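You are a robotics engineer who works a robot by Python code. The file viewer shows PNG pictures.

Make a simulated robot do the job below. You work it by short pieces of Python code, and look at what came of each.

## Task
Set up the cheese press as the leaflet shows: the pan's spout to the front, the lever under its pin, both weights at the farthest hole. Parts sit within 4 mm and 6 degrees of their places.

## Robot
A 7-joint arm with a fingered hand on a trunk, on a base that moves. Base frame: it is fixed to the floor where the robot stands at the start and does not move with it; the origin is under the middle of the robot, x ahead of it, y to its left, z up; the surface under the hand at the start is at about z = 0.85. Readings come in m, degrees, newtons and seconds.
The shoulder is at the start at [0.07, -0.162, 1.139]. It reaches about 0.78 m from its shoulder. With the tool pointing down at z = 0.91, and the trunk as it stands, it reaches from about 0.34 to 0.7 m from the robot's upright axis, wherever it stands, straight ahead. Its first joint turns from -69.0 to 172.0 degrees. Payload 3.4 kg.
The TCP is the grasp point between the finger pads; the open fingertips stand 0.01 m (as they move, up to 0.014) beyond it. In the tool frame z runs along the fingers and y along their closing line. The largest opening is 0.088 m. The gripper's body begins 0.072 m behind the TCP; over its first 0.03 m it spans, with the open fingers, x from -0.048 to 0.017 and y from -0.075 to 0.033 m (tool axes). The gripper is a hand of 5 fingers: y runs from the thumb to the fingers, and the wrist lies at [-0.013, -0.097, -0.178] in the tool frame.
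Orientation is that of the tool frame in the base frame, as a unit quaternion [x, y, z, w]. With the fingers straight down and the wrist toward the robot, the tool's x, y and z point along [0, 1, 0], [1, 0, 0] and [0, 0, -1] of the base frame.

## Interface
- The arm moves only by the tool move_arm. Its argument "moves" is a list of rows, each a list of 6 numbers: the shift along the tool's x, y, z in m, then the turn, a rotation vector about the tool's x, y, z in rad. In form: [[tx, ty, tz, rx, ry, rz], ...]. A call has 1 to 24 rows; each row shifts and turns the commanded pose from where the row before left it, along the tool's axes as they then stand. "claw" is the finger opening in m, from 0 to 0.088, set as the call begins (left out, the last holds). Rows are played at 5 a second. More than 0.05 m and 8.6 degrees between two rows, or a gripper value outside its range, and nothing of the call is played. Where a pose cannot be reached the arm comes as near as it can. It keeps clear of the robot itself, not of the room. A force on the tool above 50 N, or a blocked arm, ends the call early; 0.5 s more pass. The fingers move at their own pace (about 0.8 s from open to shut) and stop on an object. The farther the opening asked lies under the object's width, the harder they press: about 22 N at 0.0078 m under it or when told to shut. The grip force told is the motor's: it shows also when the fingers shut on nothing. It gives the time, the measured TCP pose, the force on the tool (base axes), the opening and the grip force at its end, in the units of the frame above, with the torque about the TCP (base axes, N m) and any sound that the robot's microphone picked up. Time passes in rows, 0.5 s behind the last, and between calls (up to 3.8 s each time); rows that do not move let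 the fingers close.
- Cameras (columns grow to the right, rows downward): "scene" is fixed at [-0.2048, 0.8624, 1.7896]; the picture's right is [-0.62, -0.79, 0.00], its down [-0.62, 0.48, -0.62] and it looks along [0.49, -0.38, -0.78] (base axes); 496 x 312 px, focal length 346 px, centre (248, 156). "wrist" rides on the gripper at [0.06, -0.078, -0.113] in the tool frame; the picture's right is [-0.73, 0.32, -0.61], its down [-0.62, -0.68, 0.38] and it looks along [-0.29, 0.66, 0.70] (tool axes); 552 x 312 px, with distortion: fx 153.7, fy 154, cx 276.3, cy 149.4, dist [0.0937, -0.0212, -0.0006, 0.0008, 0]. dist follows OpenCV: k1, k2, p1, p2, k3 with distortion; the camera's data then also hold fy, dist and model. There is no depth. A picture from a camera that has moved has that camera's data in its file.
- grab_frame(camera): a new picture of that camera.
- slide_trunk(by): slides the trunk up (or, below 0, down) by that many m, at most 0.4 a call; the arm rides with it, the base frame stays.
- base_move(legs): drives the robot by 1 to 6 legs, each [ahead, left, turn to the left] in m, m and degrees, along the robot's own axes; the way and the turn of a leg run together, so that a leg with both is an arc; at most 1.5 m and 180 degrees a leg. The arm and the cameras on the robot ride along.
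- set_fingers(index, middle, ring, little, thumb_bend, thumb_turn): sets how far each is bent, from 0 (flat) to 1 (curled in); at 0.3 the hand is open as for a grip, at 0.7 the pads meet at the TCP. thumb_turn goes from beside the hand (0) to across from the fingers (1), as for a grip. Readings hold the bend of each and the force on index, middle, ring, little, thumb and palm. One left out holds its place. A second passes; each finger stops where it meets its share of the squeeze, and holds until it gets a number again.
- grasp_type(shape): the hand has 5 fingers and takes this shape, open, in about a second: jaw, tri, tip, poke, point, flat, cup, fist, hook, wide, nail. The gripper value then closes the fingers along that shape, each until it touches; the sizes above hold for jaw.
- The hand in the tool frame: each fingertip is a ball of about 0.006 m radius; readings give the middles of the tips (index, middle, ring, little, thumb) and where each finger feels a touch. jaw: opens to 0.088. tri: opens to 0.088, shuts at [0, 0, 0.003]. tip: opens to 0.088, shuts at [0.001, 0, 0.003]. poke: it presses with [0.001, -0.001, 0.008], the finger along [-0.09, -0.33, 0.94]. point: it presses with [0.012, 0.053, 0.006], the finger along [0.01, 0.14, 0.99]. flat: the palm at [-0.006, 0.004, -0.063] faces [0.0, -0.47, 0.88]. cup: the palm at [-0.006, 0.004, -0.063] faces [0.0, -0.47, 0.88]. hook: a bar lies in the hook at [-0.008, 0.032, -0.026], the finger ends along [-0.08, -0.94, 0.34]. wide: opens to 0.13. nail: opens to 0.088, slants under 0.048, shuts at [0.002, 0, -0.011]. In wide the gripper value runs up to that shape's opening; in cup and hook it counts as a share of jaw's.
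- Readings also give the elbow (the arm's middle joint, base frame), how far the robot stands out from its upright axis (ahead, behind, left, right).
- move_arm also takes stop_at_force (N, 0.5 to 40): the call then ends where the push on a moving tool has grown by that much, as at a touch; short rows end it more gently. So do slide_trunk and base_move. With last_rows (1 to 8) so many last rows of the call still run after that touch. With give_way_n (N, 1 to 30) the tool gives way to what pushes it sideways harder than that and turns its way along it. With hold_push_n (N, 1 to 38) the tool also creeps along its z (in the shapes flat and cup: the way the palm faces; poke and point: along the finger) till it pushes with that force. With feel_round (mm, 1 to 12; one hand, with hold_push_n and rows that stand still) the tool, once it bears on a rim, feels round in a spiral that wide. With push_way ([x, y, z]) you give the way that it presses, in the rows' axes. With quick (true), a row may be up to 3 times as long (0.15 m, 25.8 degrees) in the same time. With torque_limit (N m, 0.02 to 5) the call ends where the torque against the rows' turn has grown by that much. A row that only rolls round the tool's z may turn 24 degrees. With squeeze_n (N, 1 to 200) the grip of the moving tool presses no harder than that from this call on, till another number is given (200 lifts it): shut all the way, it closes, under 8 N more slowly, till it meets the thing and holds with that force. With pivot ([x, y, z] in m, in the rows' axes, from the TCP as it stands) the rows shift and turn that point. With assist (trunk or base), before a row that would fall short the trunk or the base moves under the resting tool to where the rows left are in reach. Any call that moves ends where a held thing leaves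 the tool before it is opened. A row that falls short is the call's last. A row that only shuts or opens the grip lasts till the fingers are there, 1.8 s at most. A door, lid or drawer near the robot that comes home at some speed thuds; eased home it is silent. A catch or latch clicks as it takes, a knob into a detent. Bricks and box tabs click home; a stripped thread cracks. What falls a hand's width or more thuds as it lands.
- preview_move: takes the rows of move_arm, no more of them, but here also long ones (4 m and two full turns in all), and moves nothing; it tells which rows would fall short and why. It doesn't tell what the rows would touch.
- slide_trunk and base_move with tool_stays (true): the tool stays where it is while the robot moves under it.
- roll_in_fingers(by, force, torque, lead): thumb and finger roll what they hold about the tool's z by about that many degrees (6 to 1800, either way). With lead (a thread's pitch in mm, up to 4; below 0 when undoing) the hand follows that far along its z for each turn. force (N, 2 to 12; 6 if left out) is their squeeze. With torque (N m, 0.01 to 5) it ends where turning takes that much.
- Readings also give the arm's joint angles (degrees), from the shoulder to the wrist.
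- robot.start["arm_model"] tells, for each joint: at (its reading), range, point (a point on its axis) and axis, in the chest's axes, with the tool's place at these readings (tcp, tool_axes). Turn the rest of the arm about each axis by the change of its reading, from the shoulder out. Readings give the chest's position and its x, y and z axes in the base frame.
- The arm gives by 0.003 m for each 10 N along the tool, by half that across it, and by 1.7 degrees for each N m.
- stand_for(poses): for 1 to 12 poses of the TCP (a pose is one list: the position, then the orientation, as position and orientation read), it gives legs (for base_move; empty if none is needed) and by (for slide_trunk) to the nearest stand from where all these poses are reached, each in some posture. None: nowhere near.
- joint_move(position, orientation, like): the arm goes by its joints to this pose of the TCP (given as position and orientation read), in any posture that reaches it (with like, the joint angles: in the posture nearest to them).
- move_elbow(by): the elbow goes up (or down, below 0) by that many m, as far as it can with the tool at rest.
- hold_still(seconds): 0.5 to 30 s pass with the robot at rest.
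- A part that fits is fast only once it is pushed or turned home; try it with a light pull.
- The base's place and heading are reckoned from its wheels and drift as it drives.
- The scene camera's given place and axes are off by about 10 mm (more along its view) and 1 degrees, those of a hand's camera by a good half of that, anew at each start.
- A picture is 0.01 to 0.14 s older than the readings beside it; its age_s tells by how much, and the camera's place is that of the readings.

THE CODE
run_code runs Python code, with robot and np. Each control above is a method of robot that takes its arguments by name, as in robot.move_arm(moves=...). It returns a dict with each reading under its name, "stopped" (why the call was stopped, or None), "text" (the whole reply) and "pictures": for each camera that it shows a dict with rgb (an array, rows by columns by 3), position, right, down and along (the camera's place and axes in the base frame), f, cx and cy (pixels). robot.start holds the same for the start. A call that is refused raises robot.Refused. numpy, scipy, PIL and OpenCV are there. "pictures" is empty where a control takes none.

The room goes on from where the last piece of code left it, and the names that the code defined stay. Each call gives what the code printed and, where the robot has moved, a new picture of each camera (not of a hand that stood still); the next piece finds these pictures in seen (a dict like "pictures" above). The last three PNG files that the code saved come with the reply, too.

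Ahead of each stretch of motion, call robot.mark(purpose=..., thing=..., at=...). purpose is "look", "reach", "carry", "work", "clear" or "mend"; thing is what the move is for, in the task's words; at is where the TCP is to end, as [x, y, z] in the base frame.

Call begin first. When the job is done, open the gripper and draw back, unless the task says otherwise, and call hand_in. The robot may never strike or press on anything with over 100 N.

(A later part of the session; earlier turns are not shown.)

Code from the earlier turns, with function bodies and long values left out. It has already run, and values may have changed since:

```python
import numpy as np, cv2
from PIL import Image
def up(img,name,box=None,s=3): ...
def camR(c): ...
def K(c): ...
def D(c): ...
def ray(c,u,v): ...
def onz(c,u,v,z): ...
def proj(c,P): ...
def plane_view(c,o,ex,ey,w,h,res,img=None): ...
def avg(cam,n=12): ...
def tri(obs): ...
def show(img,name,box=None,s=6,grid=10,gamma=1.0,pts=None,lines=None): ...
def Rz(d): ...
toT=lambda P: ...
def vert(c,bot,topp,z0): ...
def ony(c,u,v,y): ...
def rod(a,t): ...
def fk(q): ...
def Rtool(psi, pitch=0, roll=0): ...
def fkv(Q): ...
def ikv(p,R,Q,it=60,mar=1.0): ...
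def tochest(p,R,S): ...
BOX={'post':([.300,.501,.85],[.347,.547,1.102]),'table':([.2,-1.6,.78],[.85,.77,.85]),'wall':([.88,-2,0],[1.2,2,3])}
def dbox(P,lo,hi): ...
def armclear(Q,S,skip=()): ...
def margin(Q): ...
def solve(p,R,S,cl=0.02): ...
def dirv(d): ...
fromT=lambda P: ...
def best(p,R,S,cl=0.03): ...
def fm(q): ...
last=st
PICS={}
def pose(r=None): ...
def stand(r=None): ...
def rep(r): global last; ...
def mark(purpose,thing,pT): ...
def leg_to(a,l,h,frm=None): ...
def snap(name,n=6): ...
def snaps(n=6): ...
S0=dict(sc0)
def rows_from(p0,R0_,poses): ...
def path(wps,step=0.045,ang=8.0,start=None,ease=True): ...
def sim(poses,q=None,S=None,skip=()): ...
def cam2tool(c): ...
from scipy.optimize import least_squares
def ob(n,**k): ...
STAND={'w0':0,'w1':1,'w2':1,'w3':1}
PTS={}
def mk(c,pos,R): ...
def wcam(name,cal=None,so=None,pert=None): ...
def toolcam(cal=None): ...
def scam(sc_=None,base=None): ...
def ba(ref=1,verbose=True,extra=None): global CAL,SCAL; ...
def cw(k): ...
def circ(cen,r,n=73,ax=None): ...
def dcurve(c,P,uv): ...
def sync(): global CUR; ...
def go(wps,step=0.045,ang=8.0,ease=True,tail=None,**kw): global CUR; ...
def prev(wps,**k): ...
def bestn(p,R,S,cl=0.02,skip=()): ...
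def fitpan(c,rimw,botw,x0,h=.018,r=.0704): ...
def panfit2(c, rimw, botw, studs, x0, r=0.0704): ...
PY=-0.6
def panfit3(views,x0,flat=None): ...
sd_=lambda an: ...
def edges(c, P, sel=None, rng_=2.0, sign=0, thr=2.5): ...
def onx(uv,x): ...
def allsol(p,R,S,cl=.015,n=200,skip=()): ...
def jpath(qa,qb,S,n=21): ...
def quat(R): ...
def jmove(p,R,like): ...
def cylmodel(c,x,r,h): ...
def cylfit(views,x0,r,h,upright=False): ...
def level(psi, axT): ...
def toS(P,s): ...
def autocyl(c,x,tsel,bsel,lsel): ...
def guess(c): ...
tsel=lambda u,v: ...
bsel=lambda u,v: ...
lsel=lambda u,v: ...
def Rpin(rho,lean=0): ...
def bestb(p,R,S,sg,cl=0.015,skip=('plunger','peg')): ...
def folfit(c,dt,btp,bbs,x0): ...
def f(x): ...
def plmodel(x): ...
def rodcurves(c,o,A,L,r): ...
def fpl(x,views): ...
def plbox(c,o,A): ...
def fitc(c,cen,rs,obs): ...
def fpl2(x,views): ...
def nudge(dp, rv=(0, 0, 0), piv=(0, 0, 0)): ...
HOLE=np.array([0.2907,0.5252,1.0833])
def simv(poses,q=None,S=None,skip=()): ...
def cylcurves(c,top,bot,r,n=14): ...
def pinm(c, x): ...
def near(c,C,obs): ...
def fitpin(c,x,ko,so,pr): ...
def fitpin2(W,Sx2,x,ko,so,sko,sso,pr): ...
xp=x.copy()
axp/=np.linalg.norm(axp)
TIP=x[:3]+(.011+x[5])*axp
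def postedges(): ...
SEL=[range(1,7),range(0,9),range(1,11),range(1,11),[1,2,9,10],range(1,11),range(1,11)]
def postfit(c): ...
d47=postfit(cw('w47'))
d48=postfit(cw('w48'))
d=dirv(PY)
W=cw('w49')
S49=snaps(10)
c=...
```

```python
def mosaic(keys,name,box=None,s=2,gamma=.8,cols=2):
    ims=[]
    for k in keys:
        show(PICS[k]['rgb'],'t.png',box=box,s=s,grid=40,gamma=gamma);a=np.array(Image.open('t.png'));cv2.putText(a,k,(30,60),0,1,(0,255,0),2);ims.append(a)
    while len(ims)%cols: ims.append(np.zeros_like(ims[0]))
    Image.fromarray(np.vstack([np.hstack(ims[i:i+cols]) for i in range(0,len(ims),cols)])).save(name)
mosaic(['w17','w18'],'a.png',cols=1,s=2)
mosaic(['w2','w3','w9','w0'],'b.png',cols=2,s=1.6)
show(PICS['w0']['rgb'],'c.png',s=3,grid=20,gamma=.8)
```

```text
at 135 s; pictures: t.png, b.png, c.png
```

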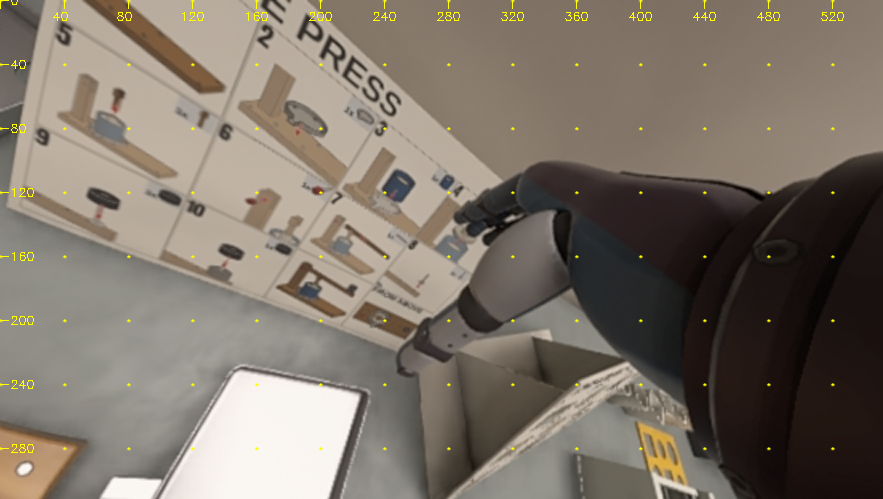

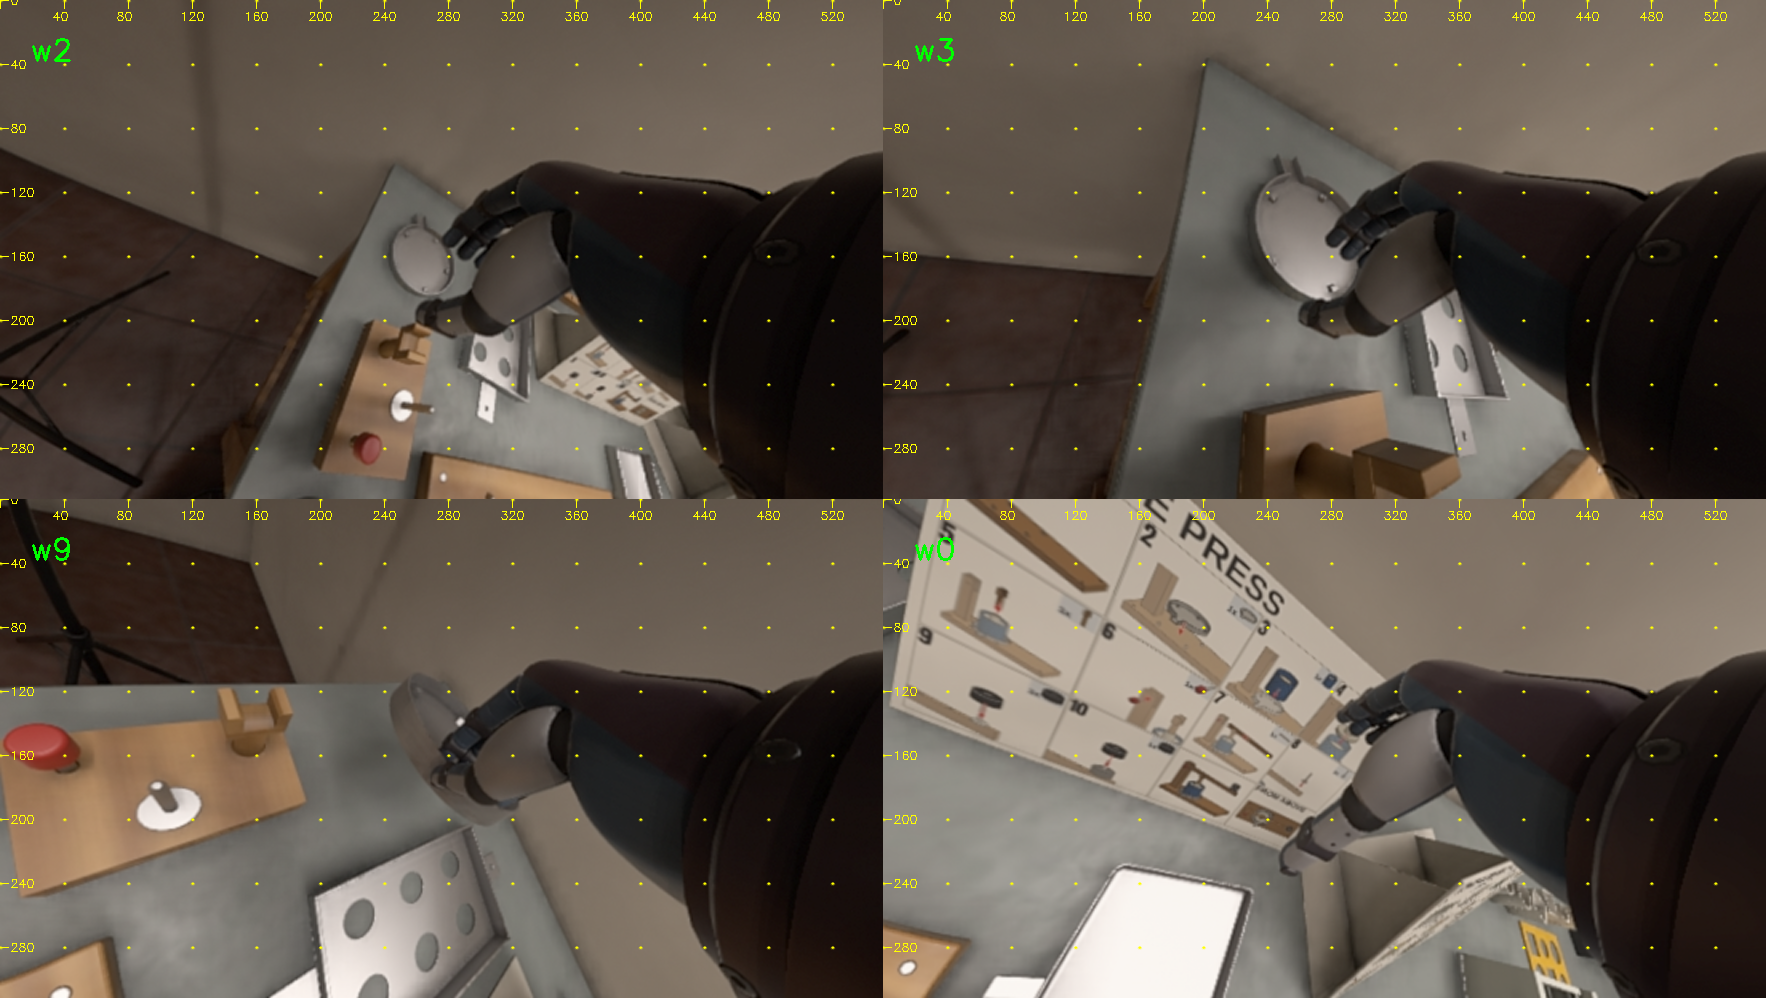

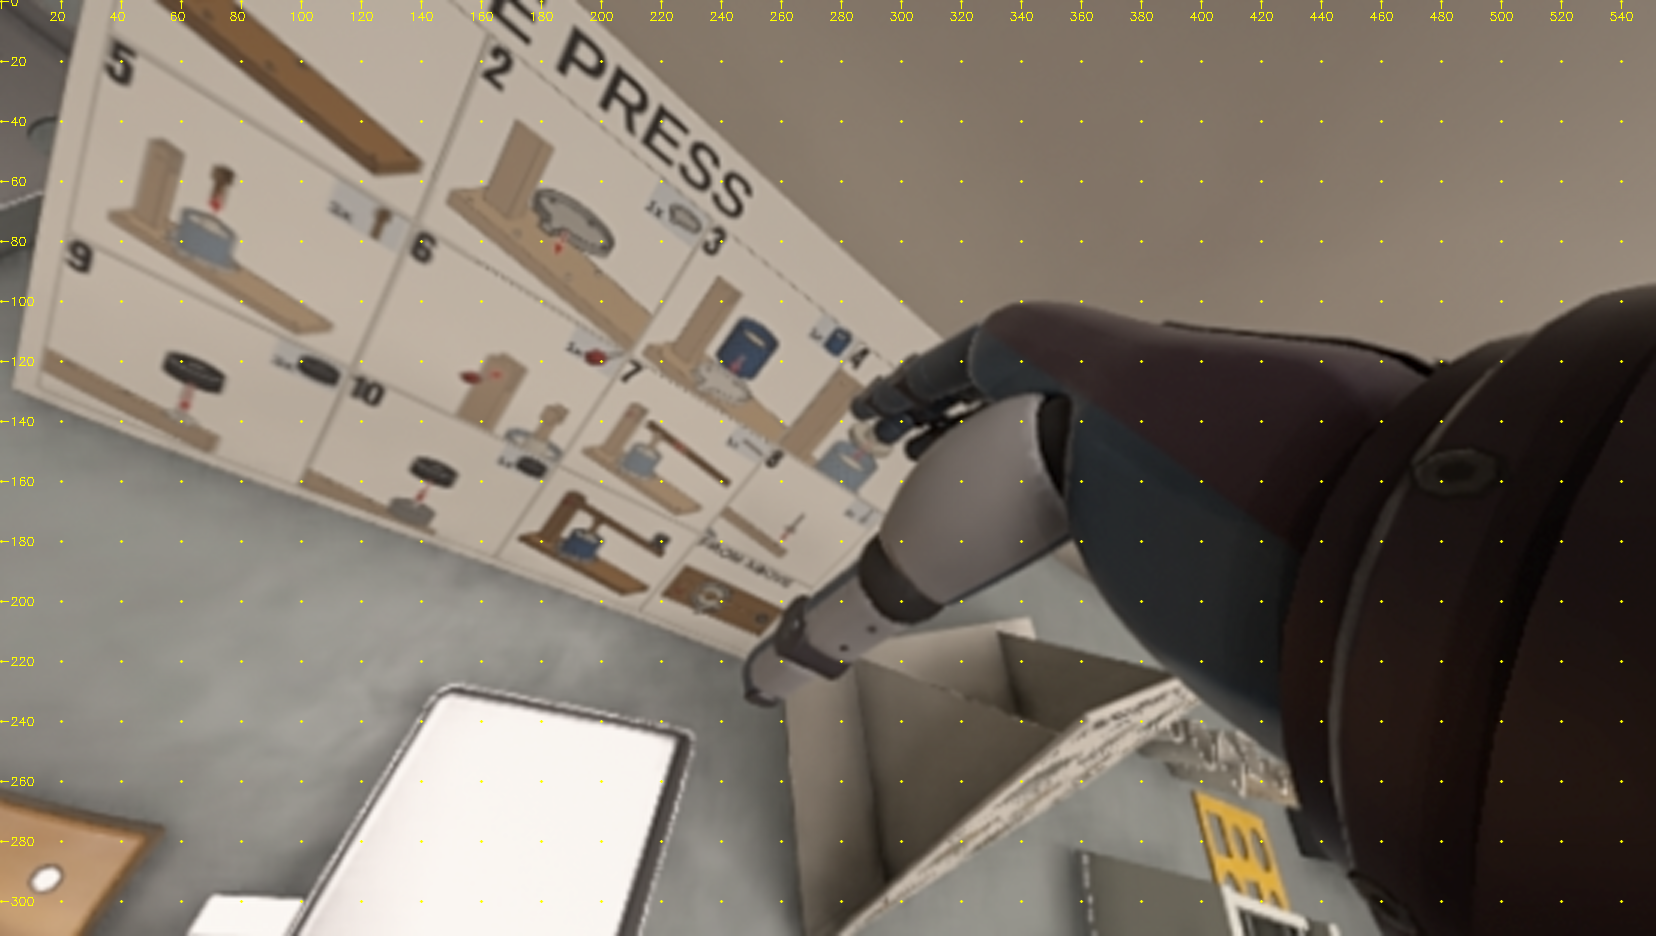

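```python
for k,n in (('w18','a.png'),('w22','b.png'),('w23','c.png')):
    show(PICS[k]['rgb'],n,s=3,grid=20,gamma=.7)
```

```text
at 135 s; pictures: a.png, b.png, c.png
```

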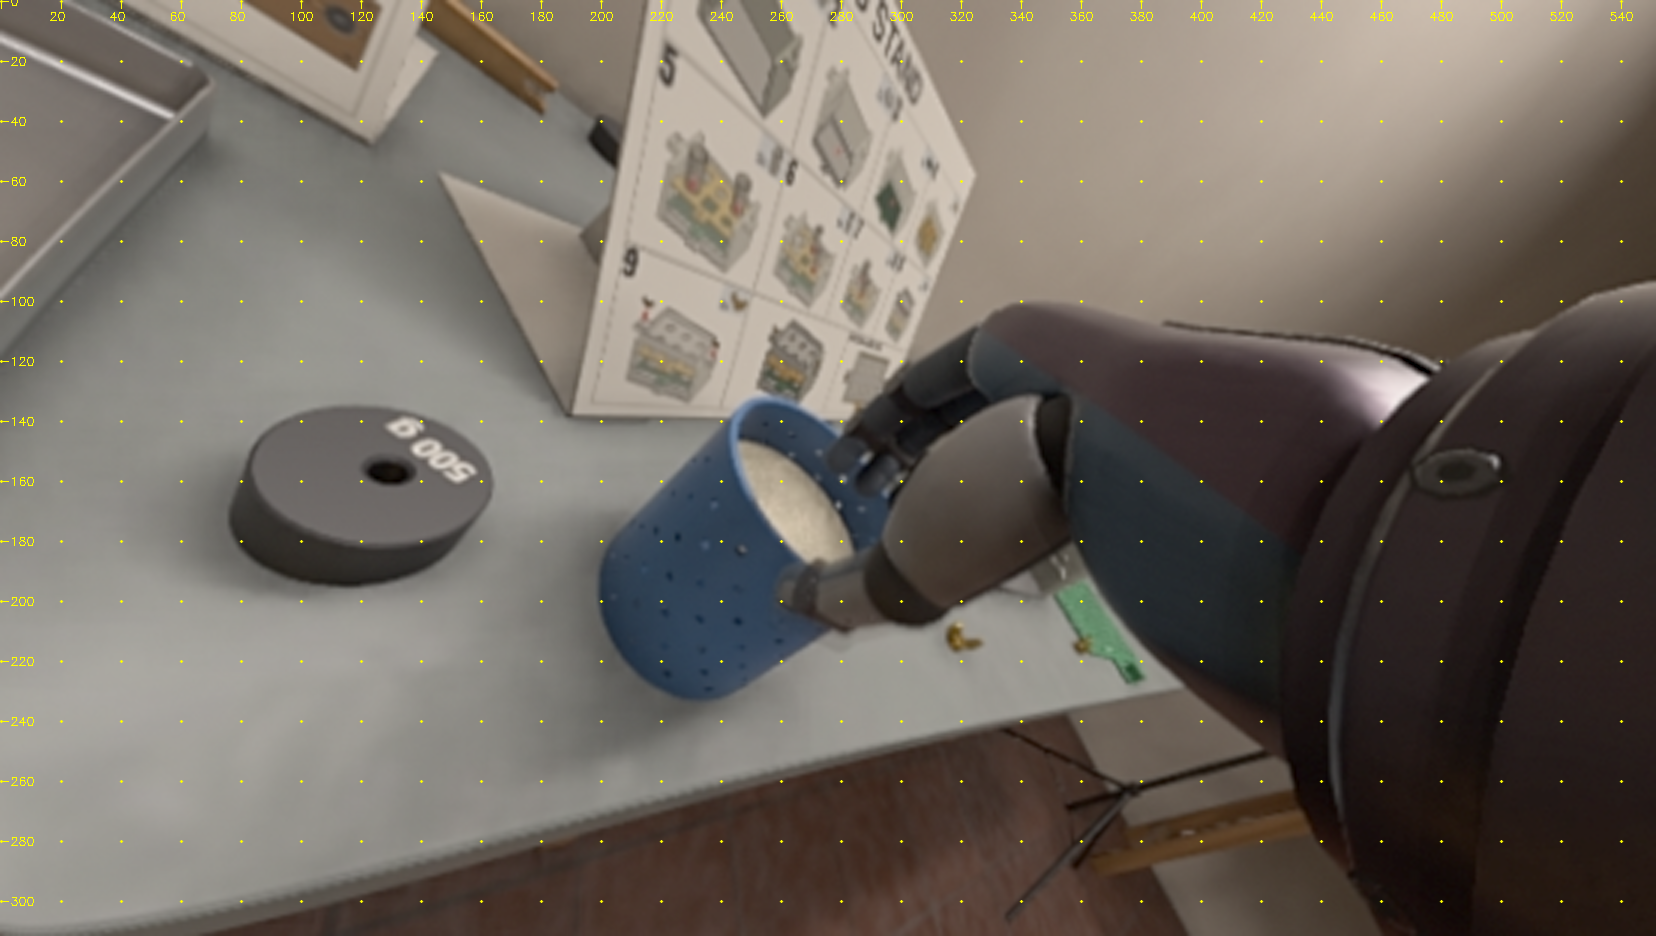

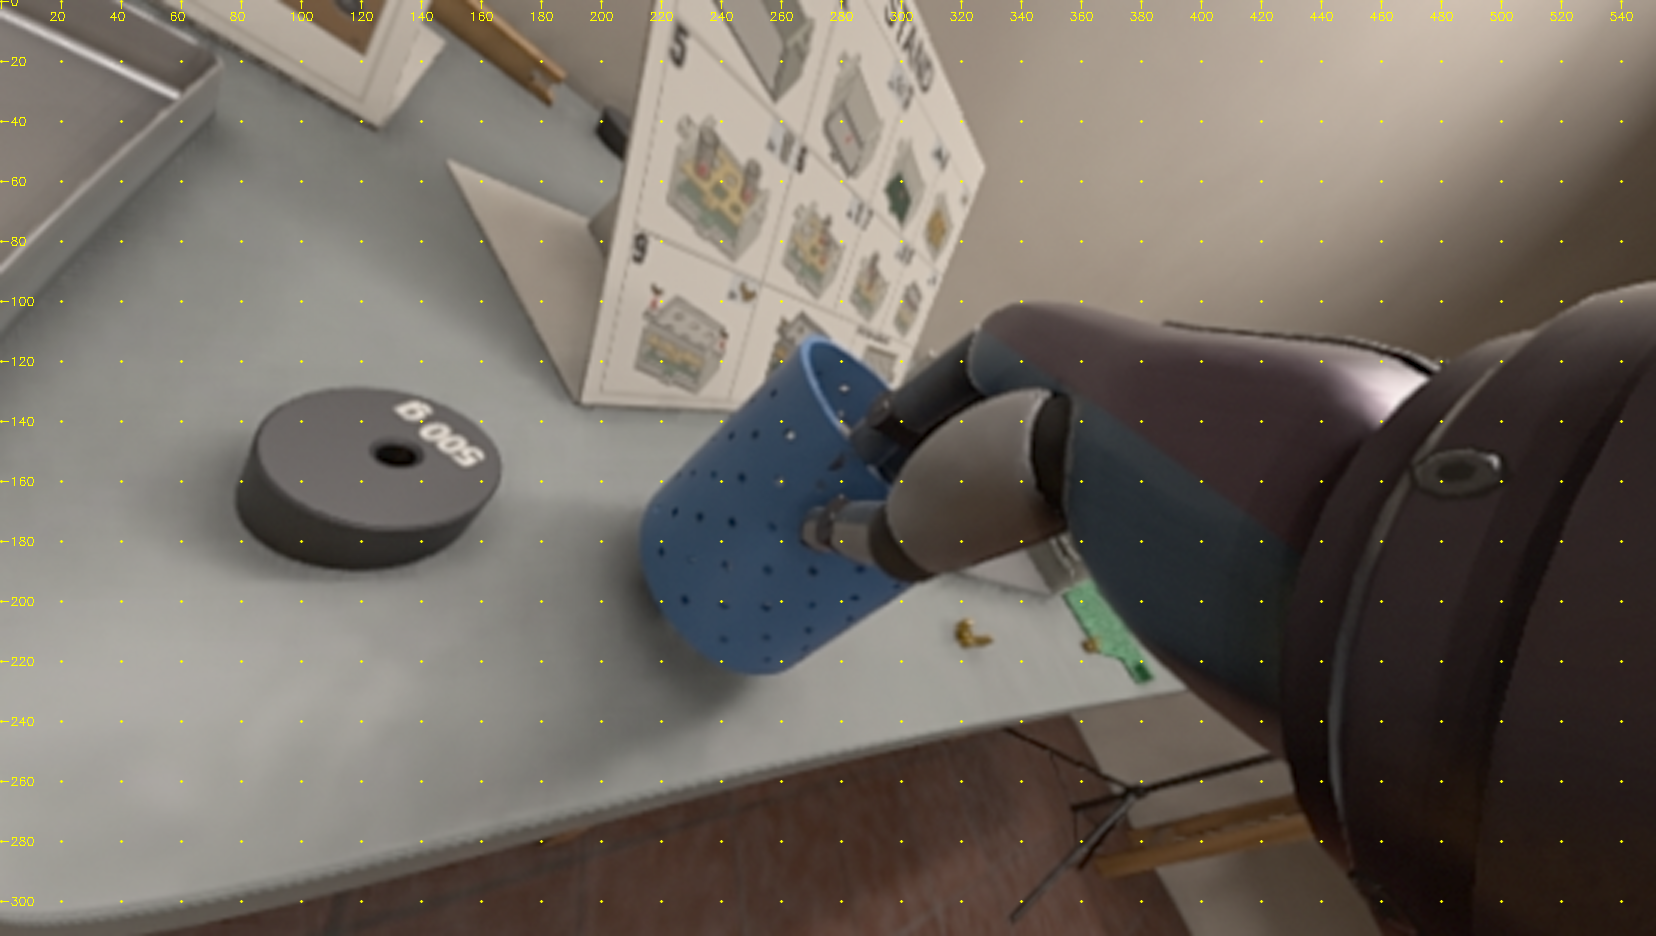

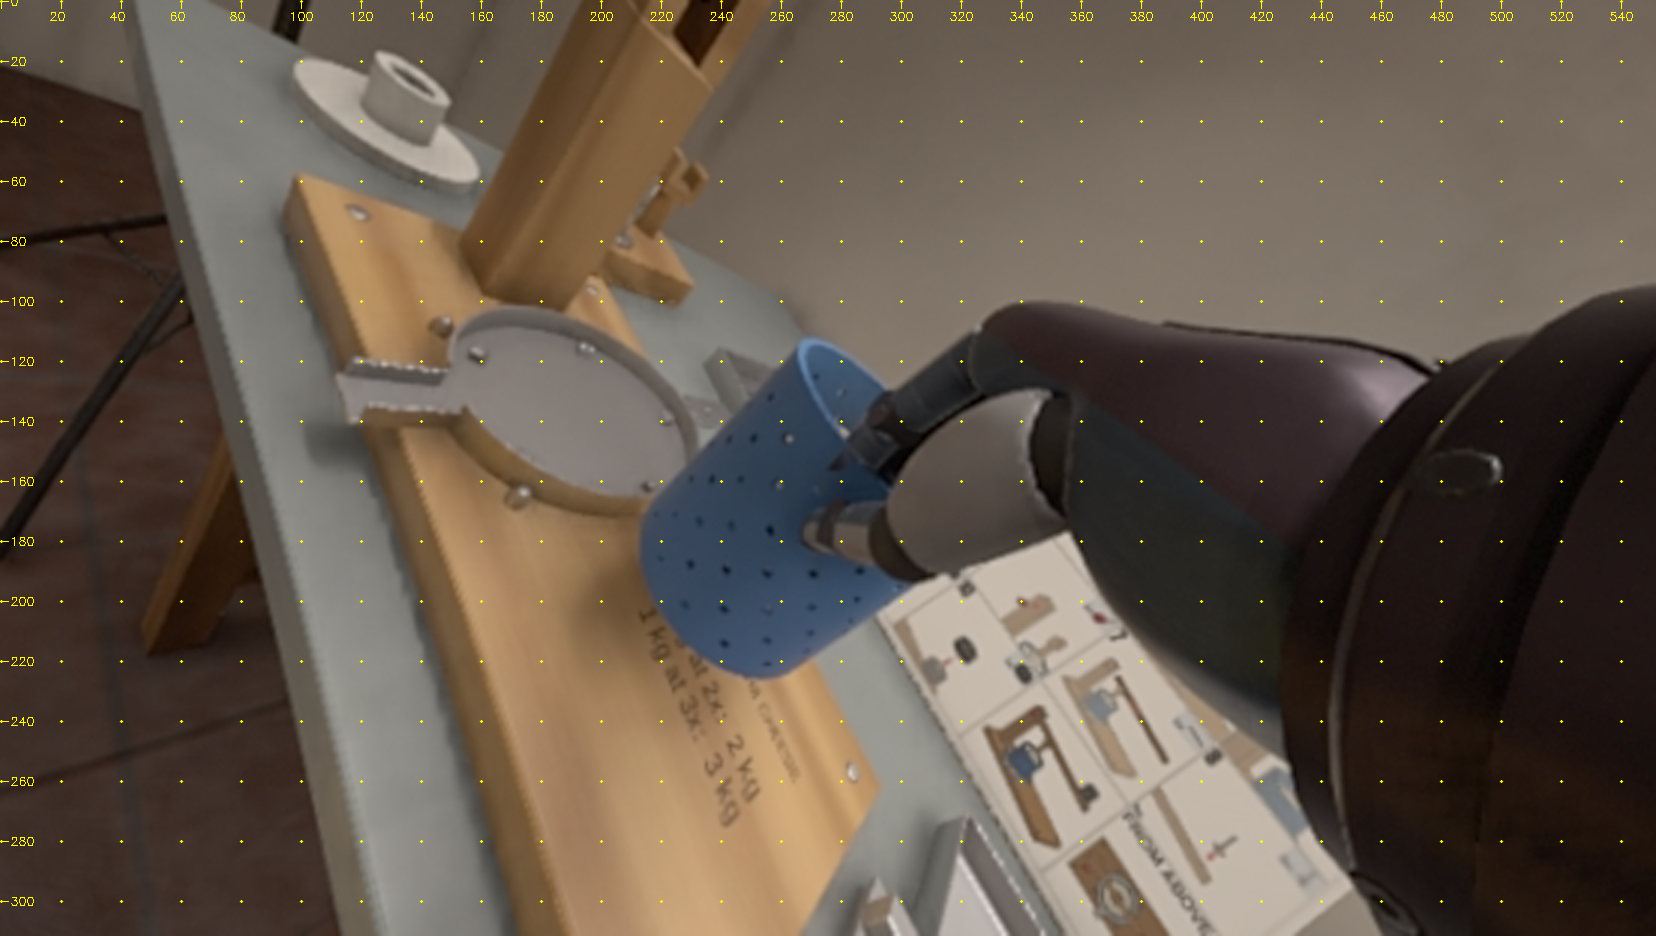

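```python
Sx=scam(base=S49)
for n,uv in dict(BL=(231.5,138.7),BR=(301,83),footL=(196.7,114.5),BL2=(347.5,87.5),BR2=(358.5,34.5),foot2=(302.7,79)).items(): print(n,onz(Sx,*uv,0.853).round(3))
W18=cw('w18');W22=cw('w22');W0=cw('w0');W10=cw('w10')
for n,uv in dict(BR=(124,48),footR=(146,18),foot2=(146.5,57),BL2=(189.5,138),levb=(180.5,37.5),levb0=(140,8),w2b=(200,52)).items(): print('w18',n,onz(W18,*uv,0.853).round(3))
print('levt',onz(W18,184,31,0.878),onz(W18,186,29,0.878),onz(W18,153,0,0.878))
print('TR2',tri([(W18,325,58),(W22,328,56),(cw('w20'),0,0)][:2]))
for k in ('w19','w20','w21'):pass
show(PICS['w20']['rgb'],'a.png',s=3,grid=20,gamma=.7)
show(PICS['w17']['rgb'],'b.png',s=3,grid=20,gamma=.7)
show(PICS['w18']['rgb'],'c.png',box=(120,0,220,70),s=12,grid=10,gamma=.7)
```

```text
BL [0.543 0.301 0.853]
BR [ 0.536 -0.121  0.853]
footL [0.73  0.298 0.853]
BL2 [ 0.374 -0.224  0.853]
BR2 [ 0.539 -0.601  0.853]
foot2 [ 0.546 -0.147  0.853]
w18 BR [ 0.537 -0.118  0.853]
w18 footR [ 0.723 -0.122  0.853]
w18 foot2 [ 0.549 -0.145  0.853]
w18 BL2 [ 0.373 -0.222  0.853]
w18 levb [ 0.758 -0.192  0.853]
w18 levb0 [ 0.756 -0.106  0.853]
w18 w2b [ 0.757 -0.245  0.853]
levt [ 0.74368133 -0.19182401  0.878     ] [ 0.77081623 -0.19605021  0.878     ] [ 0.79140449 -0.12004956  0.878     ]
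TR2 (array([ 0.9293363 , -0.73857323,  1.15078683]), [array([-0.3, -0.1]), array([0.3, 0.1])])
at 135 s; pictures: a.png, b.png, c.png
```

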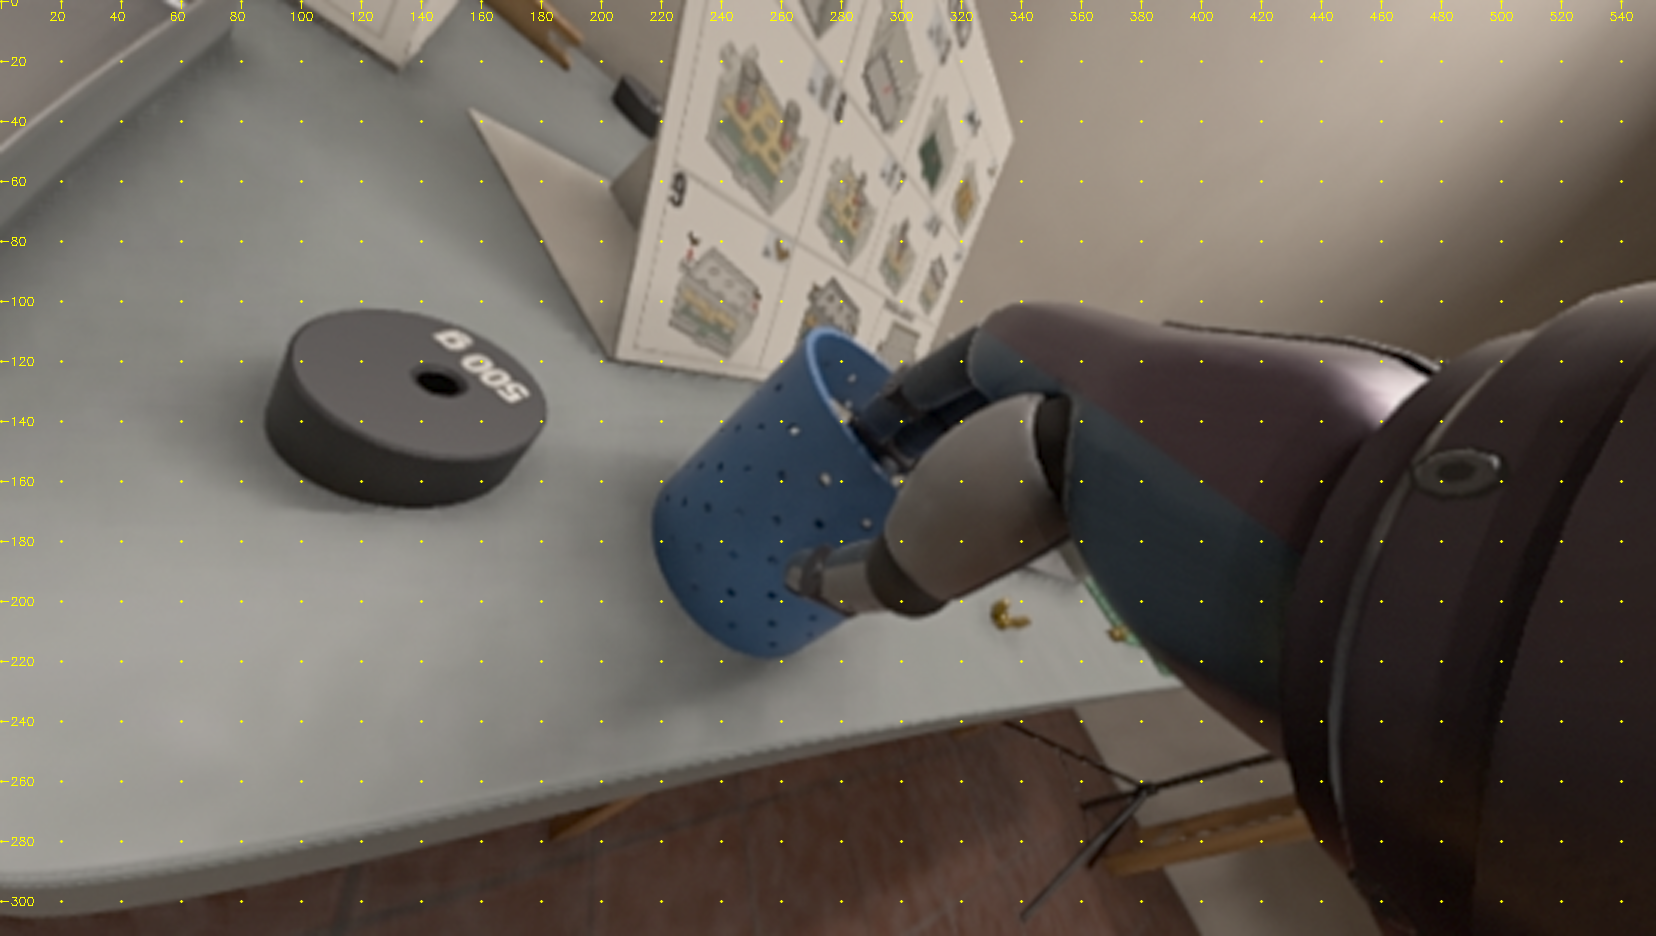

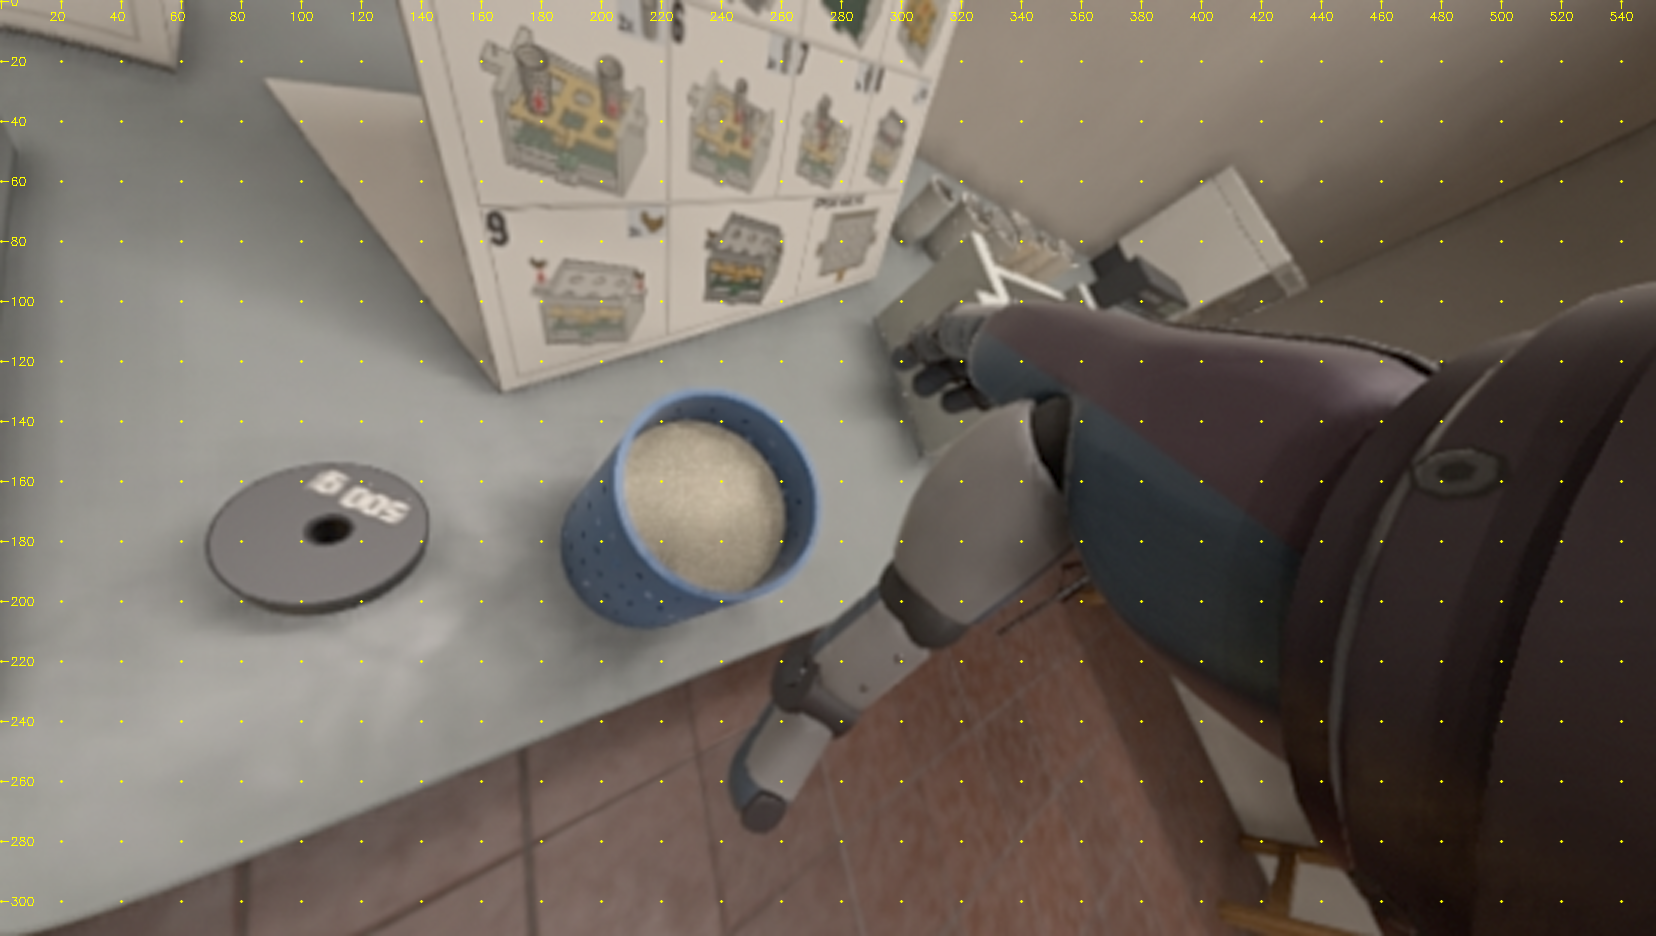

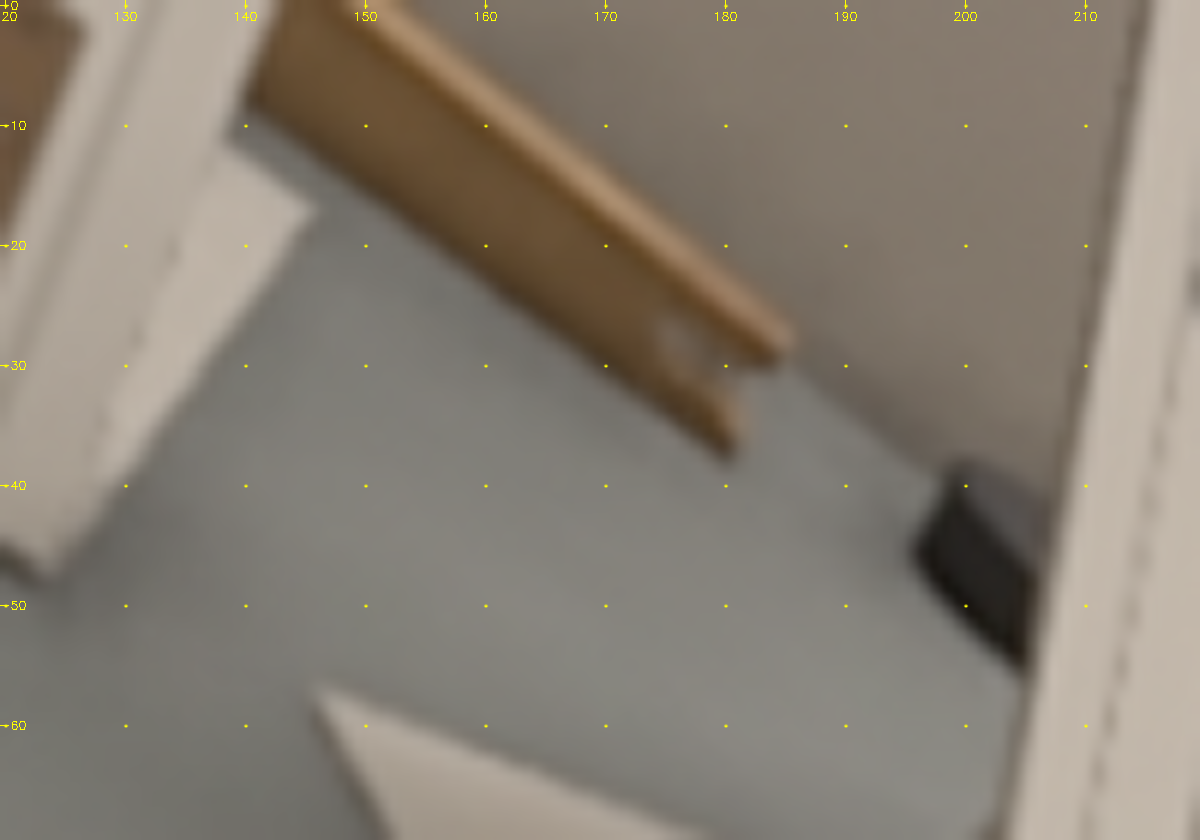

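```python
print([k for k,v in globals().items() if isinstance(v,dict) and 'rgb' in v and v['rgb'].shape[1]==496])
print(robot.start['chest position'],robot.start['stands out'],robot.start['trunk travel left (down, up)'])
S00=scam(base=S0)
def robl(c,S,z0=0.3):
    a,l,h,z=S;T=lambda P:np.array(P)@Rz(h).T+[a,l,0]
    L=[circ([0,0,z0],.261),[[-.03,.1,.85],[-.03,-.1,.85]],[[-.03,.1,.4],[-.03,.1,z]],[[-.03,-.1,.4],[-.03,-.1,z]],[[0,0,.3],[0,0,z]]]
    return [proj(c,T(x)) for x in L]
show(S0['rgb'],'a.png',box=(250,60,496,312),s=4,grid=20,gamma=.7,lines=robl(S00,(0,0,-10,1.139)))
show(S49['rgb'],'b.png',box=(200,60,496,312),s=4,grid=20,gamma=.7,lines=robl(S00,stand()))
print(S00['position'])
```

```text
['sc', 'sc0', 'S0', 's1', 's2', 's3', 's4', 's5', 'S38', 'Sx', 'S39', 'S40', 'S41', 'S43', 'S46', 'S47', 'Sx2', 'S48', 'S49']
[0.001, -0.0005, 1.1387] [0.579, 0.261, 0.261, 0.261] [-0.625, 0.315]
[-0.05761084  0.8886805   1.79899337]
at 135 s; pictures: a.png, b.png
```

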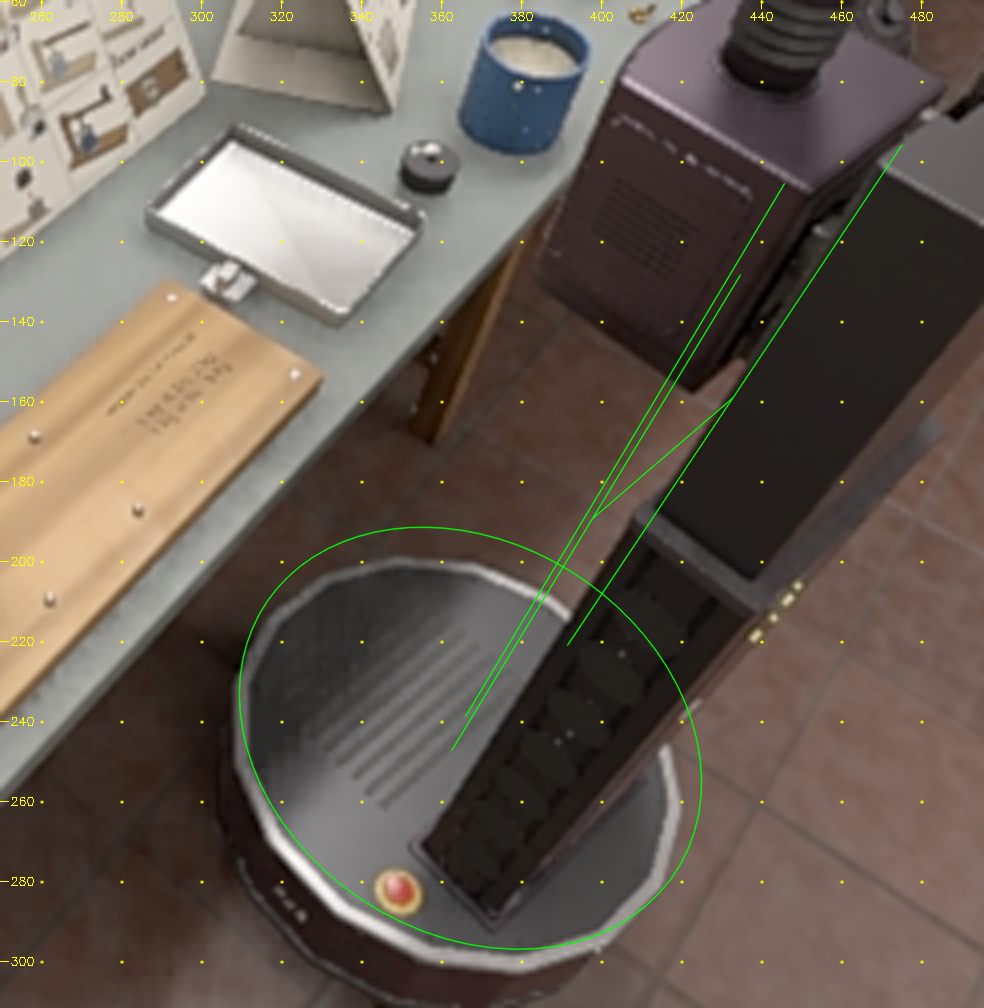

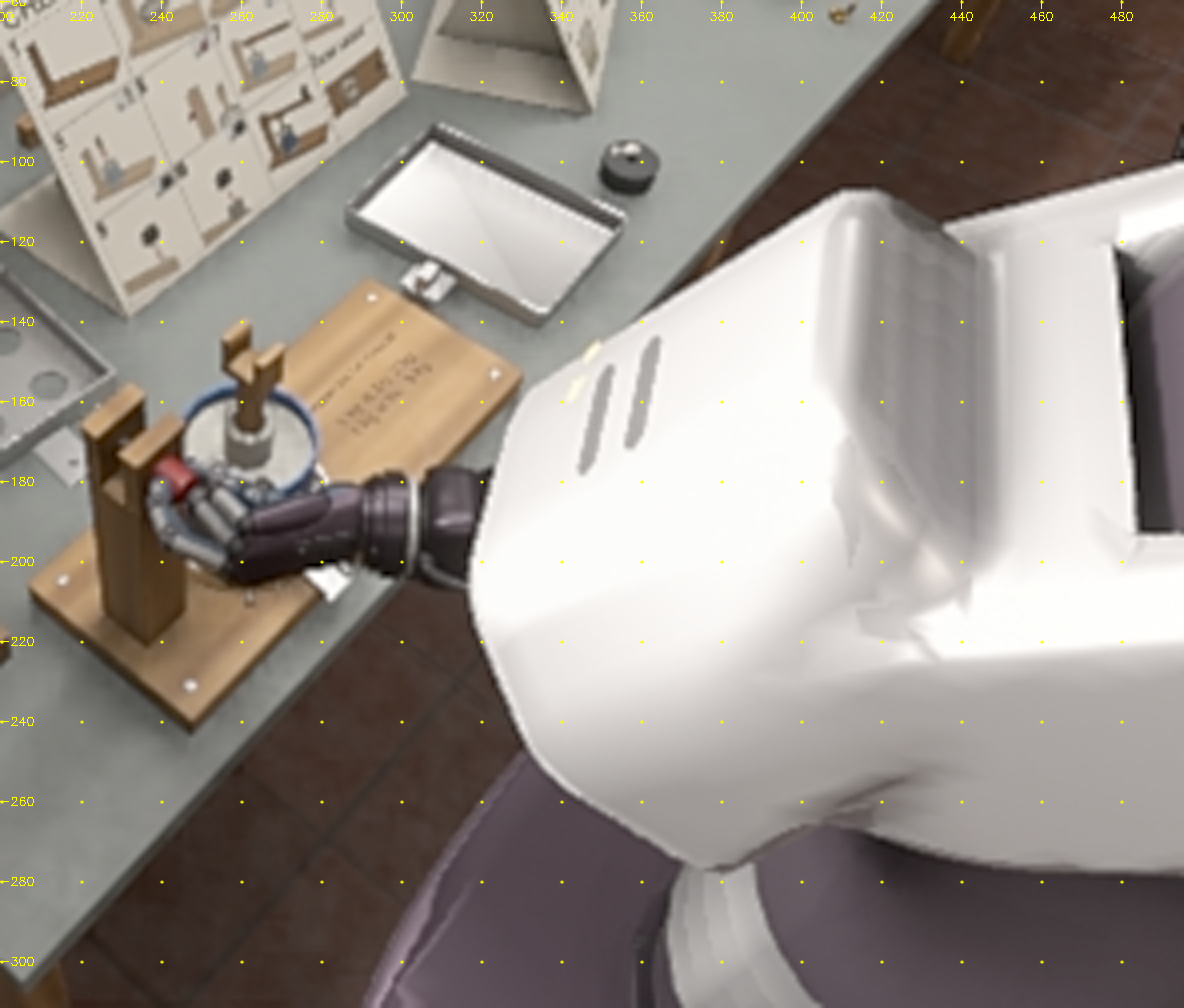

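```python
for z in (0.2,0.24,0.28):
    rim=np.array([onz(S00,*uv,z) for uv in [(308,238),(318,270),(345,295),(378,301),(405,293),(418,275),(390,212),(350,200),(322,212)]])@Rz(-10)
    f=lambda x:np.hypot(rim[:,0]-x[0],rim[:,1]-x[1])-x[2];o=least_squares(f,[0,0,.25]);print(z,o.x.round(3),[ (onz(S00,*uv,z)@Rz(-10)).round(3) for uv in [(353,271),(373,291),(355.5,271),(373,288),(349,282)]])
for y in (0.05,0.065,0.08,0.1):
    out=[]
    for uv in [(408,188),(437,205),(470,102),(404,80),(450,107),(422,157),(384,130)]:
        d=ray(S00,*uv)@Rz(-10);o=np.array(S00['position'])@Rz(-10);out.append((o+d*(y-o[1])/d[1]).round(3)[[0,2]])
    print(y,out)
for n,uv,l in (('TL',(195.3,62),0.2985),('TR',(277,12.3),-0.122)):
    d=ray(Sx,*uv);o=np.array(Sx['position']);print(n,(o+d*(l-o[1])/d[1]).round(3))
print('TL2',onz(Sx,322,25,1.11),'strut',onz(Sx,320,28,1.03),onz(Sx,309,68,.853))
print(onz(S00,357,170,0),onz(Sx,439,75,0),onz(cw('w23'),55,217,0))
```

```text
0.2 [-0.003 -0.015  0.263] [array([-0.053,  0.117,  0.2  ]), array([-0.17 ,  0.118,  0.2  ]), array([-0.061,  0.108,  0.2  ]), array([-0.161,  0.107,  0.2  ]), array([-0.075,  0.171,  0.2  ])]
0.24 [-0.008  0.007  0.256] [array([-0.057,  0.136,  0.24 ]), array([-0.171,  0.136,  0.24 ]), array([-0.064,  0.127,  0.24 ]), array([-0.163,  0.126,  0.24 ]), array([-0.079,  0.188,  0.24 ])]
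0.28 [-0.013  0.029  0.249] [array([-0.061,  0.155,  0.28 ]), array([-0.172,  0.155,  0.28 ]), array([-0.068,  0.146,  0.28 ]), array([-0.164,  0.145,  0.28 ]), array([-0.082,  0.206,  0.28 ])]
0.05 [array([-0.044,  0.827]), array([-0.143,  0.847]), array([-0.057,  1.22 ]), array([0.116, 1.179]), array([-0.023,  1.18 ]), array([-0.03 ,  0.979]), array([0.111, 0.981])]
0.065 [array([-0.047,  0.844]), array([-0.145,  0.864]), array([-0.059,  1.231]), array([0.11 , 1.191]), array([-0.027,  1.191]), array([-0.033,  0.994]), array([0.105, 0.996])]
0.08 [array([-0.051,  0.862]), array([-0.146,  0.882]), array([-0.062,  1.242]), array([0.104, 1.202]), array([-0.03 ,  1.202]), array([-0.037,  1.009]), array([0.099, 1.011])]
0.1 [array([-0.055,  0.886]), array([-0.148,  0.905]), array([-0.066,  1.256]), array([0.096, 1.217]), array([-0.035,  1.218]), array([-0.041,  1.029]), array([0.091, 1.031])]
TL [0.691 0.298 1.116]
TR [ 0.686 -0.122  1.113]
TL2 [ 0.5091312  -0.16342917  1.11      ] strut [ 0.56856947 -0.26159074  1.03      ] [ 0.56935334 -0.2268497   0.853     ]
[ 0.29200656 -0.56448032  0.        ] [ 0.28106821 -1.85298642  0.        ] [0.31011998 0.68454464 0.        ]
at 135 s; pictures: none, as the robot has not moved
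```

```python
c=cw('w1')
L=[proj(c,np.linspace([a,0.75,z],[a,0.3,z],10)) for a in (0.35,0.53,0.7) for z in (0.2,)]
show(c['rgb'],'a.png',s=3,grid=20,gamma=.5,lines=L)
show(PICS['w27']['rgb'],'b.png',s=3,grid=20,gamma=.5)
show(PICS['w18']['rgb'],'c.png',box=(320,220,460,312),s=8,grid=20,gamma=.6)
```

```text
at 135 s; pictures: a.png, b.png, c.png
```

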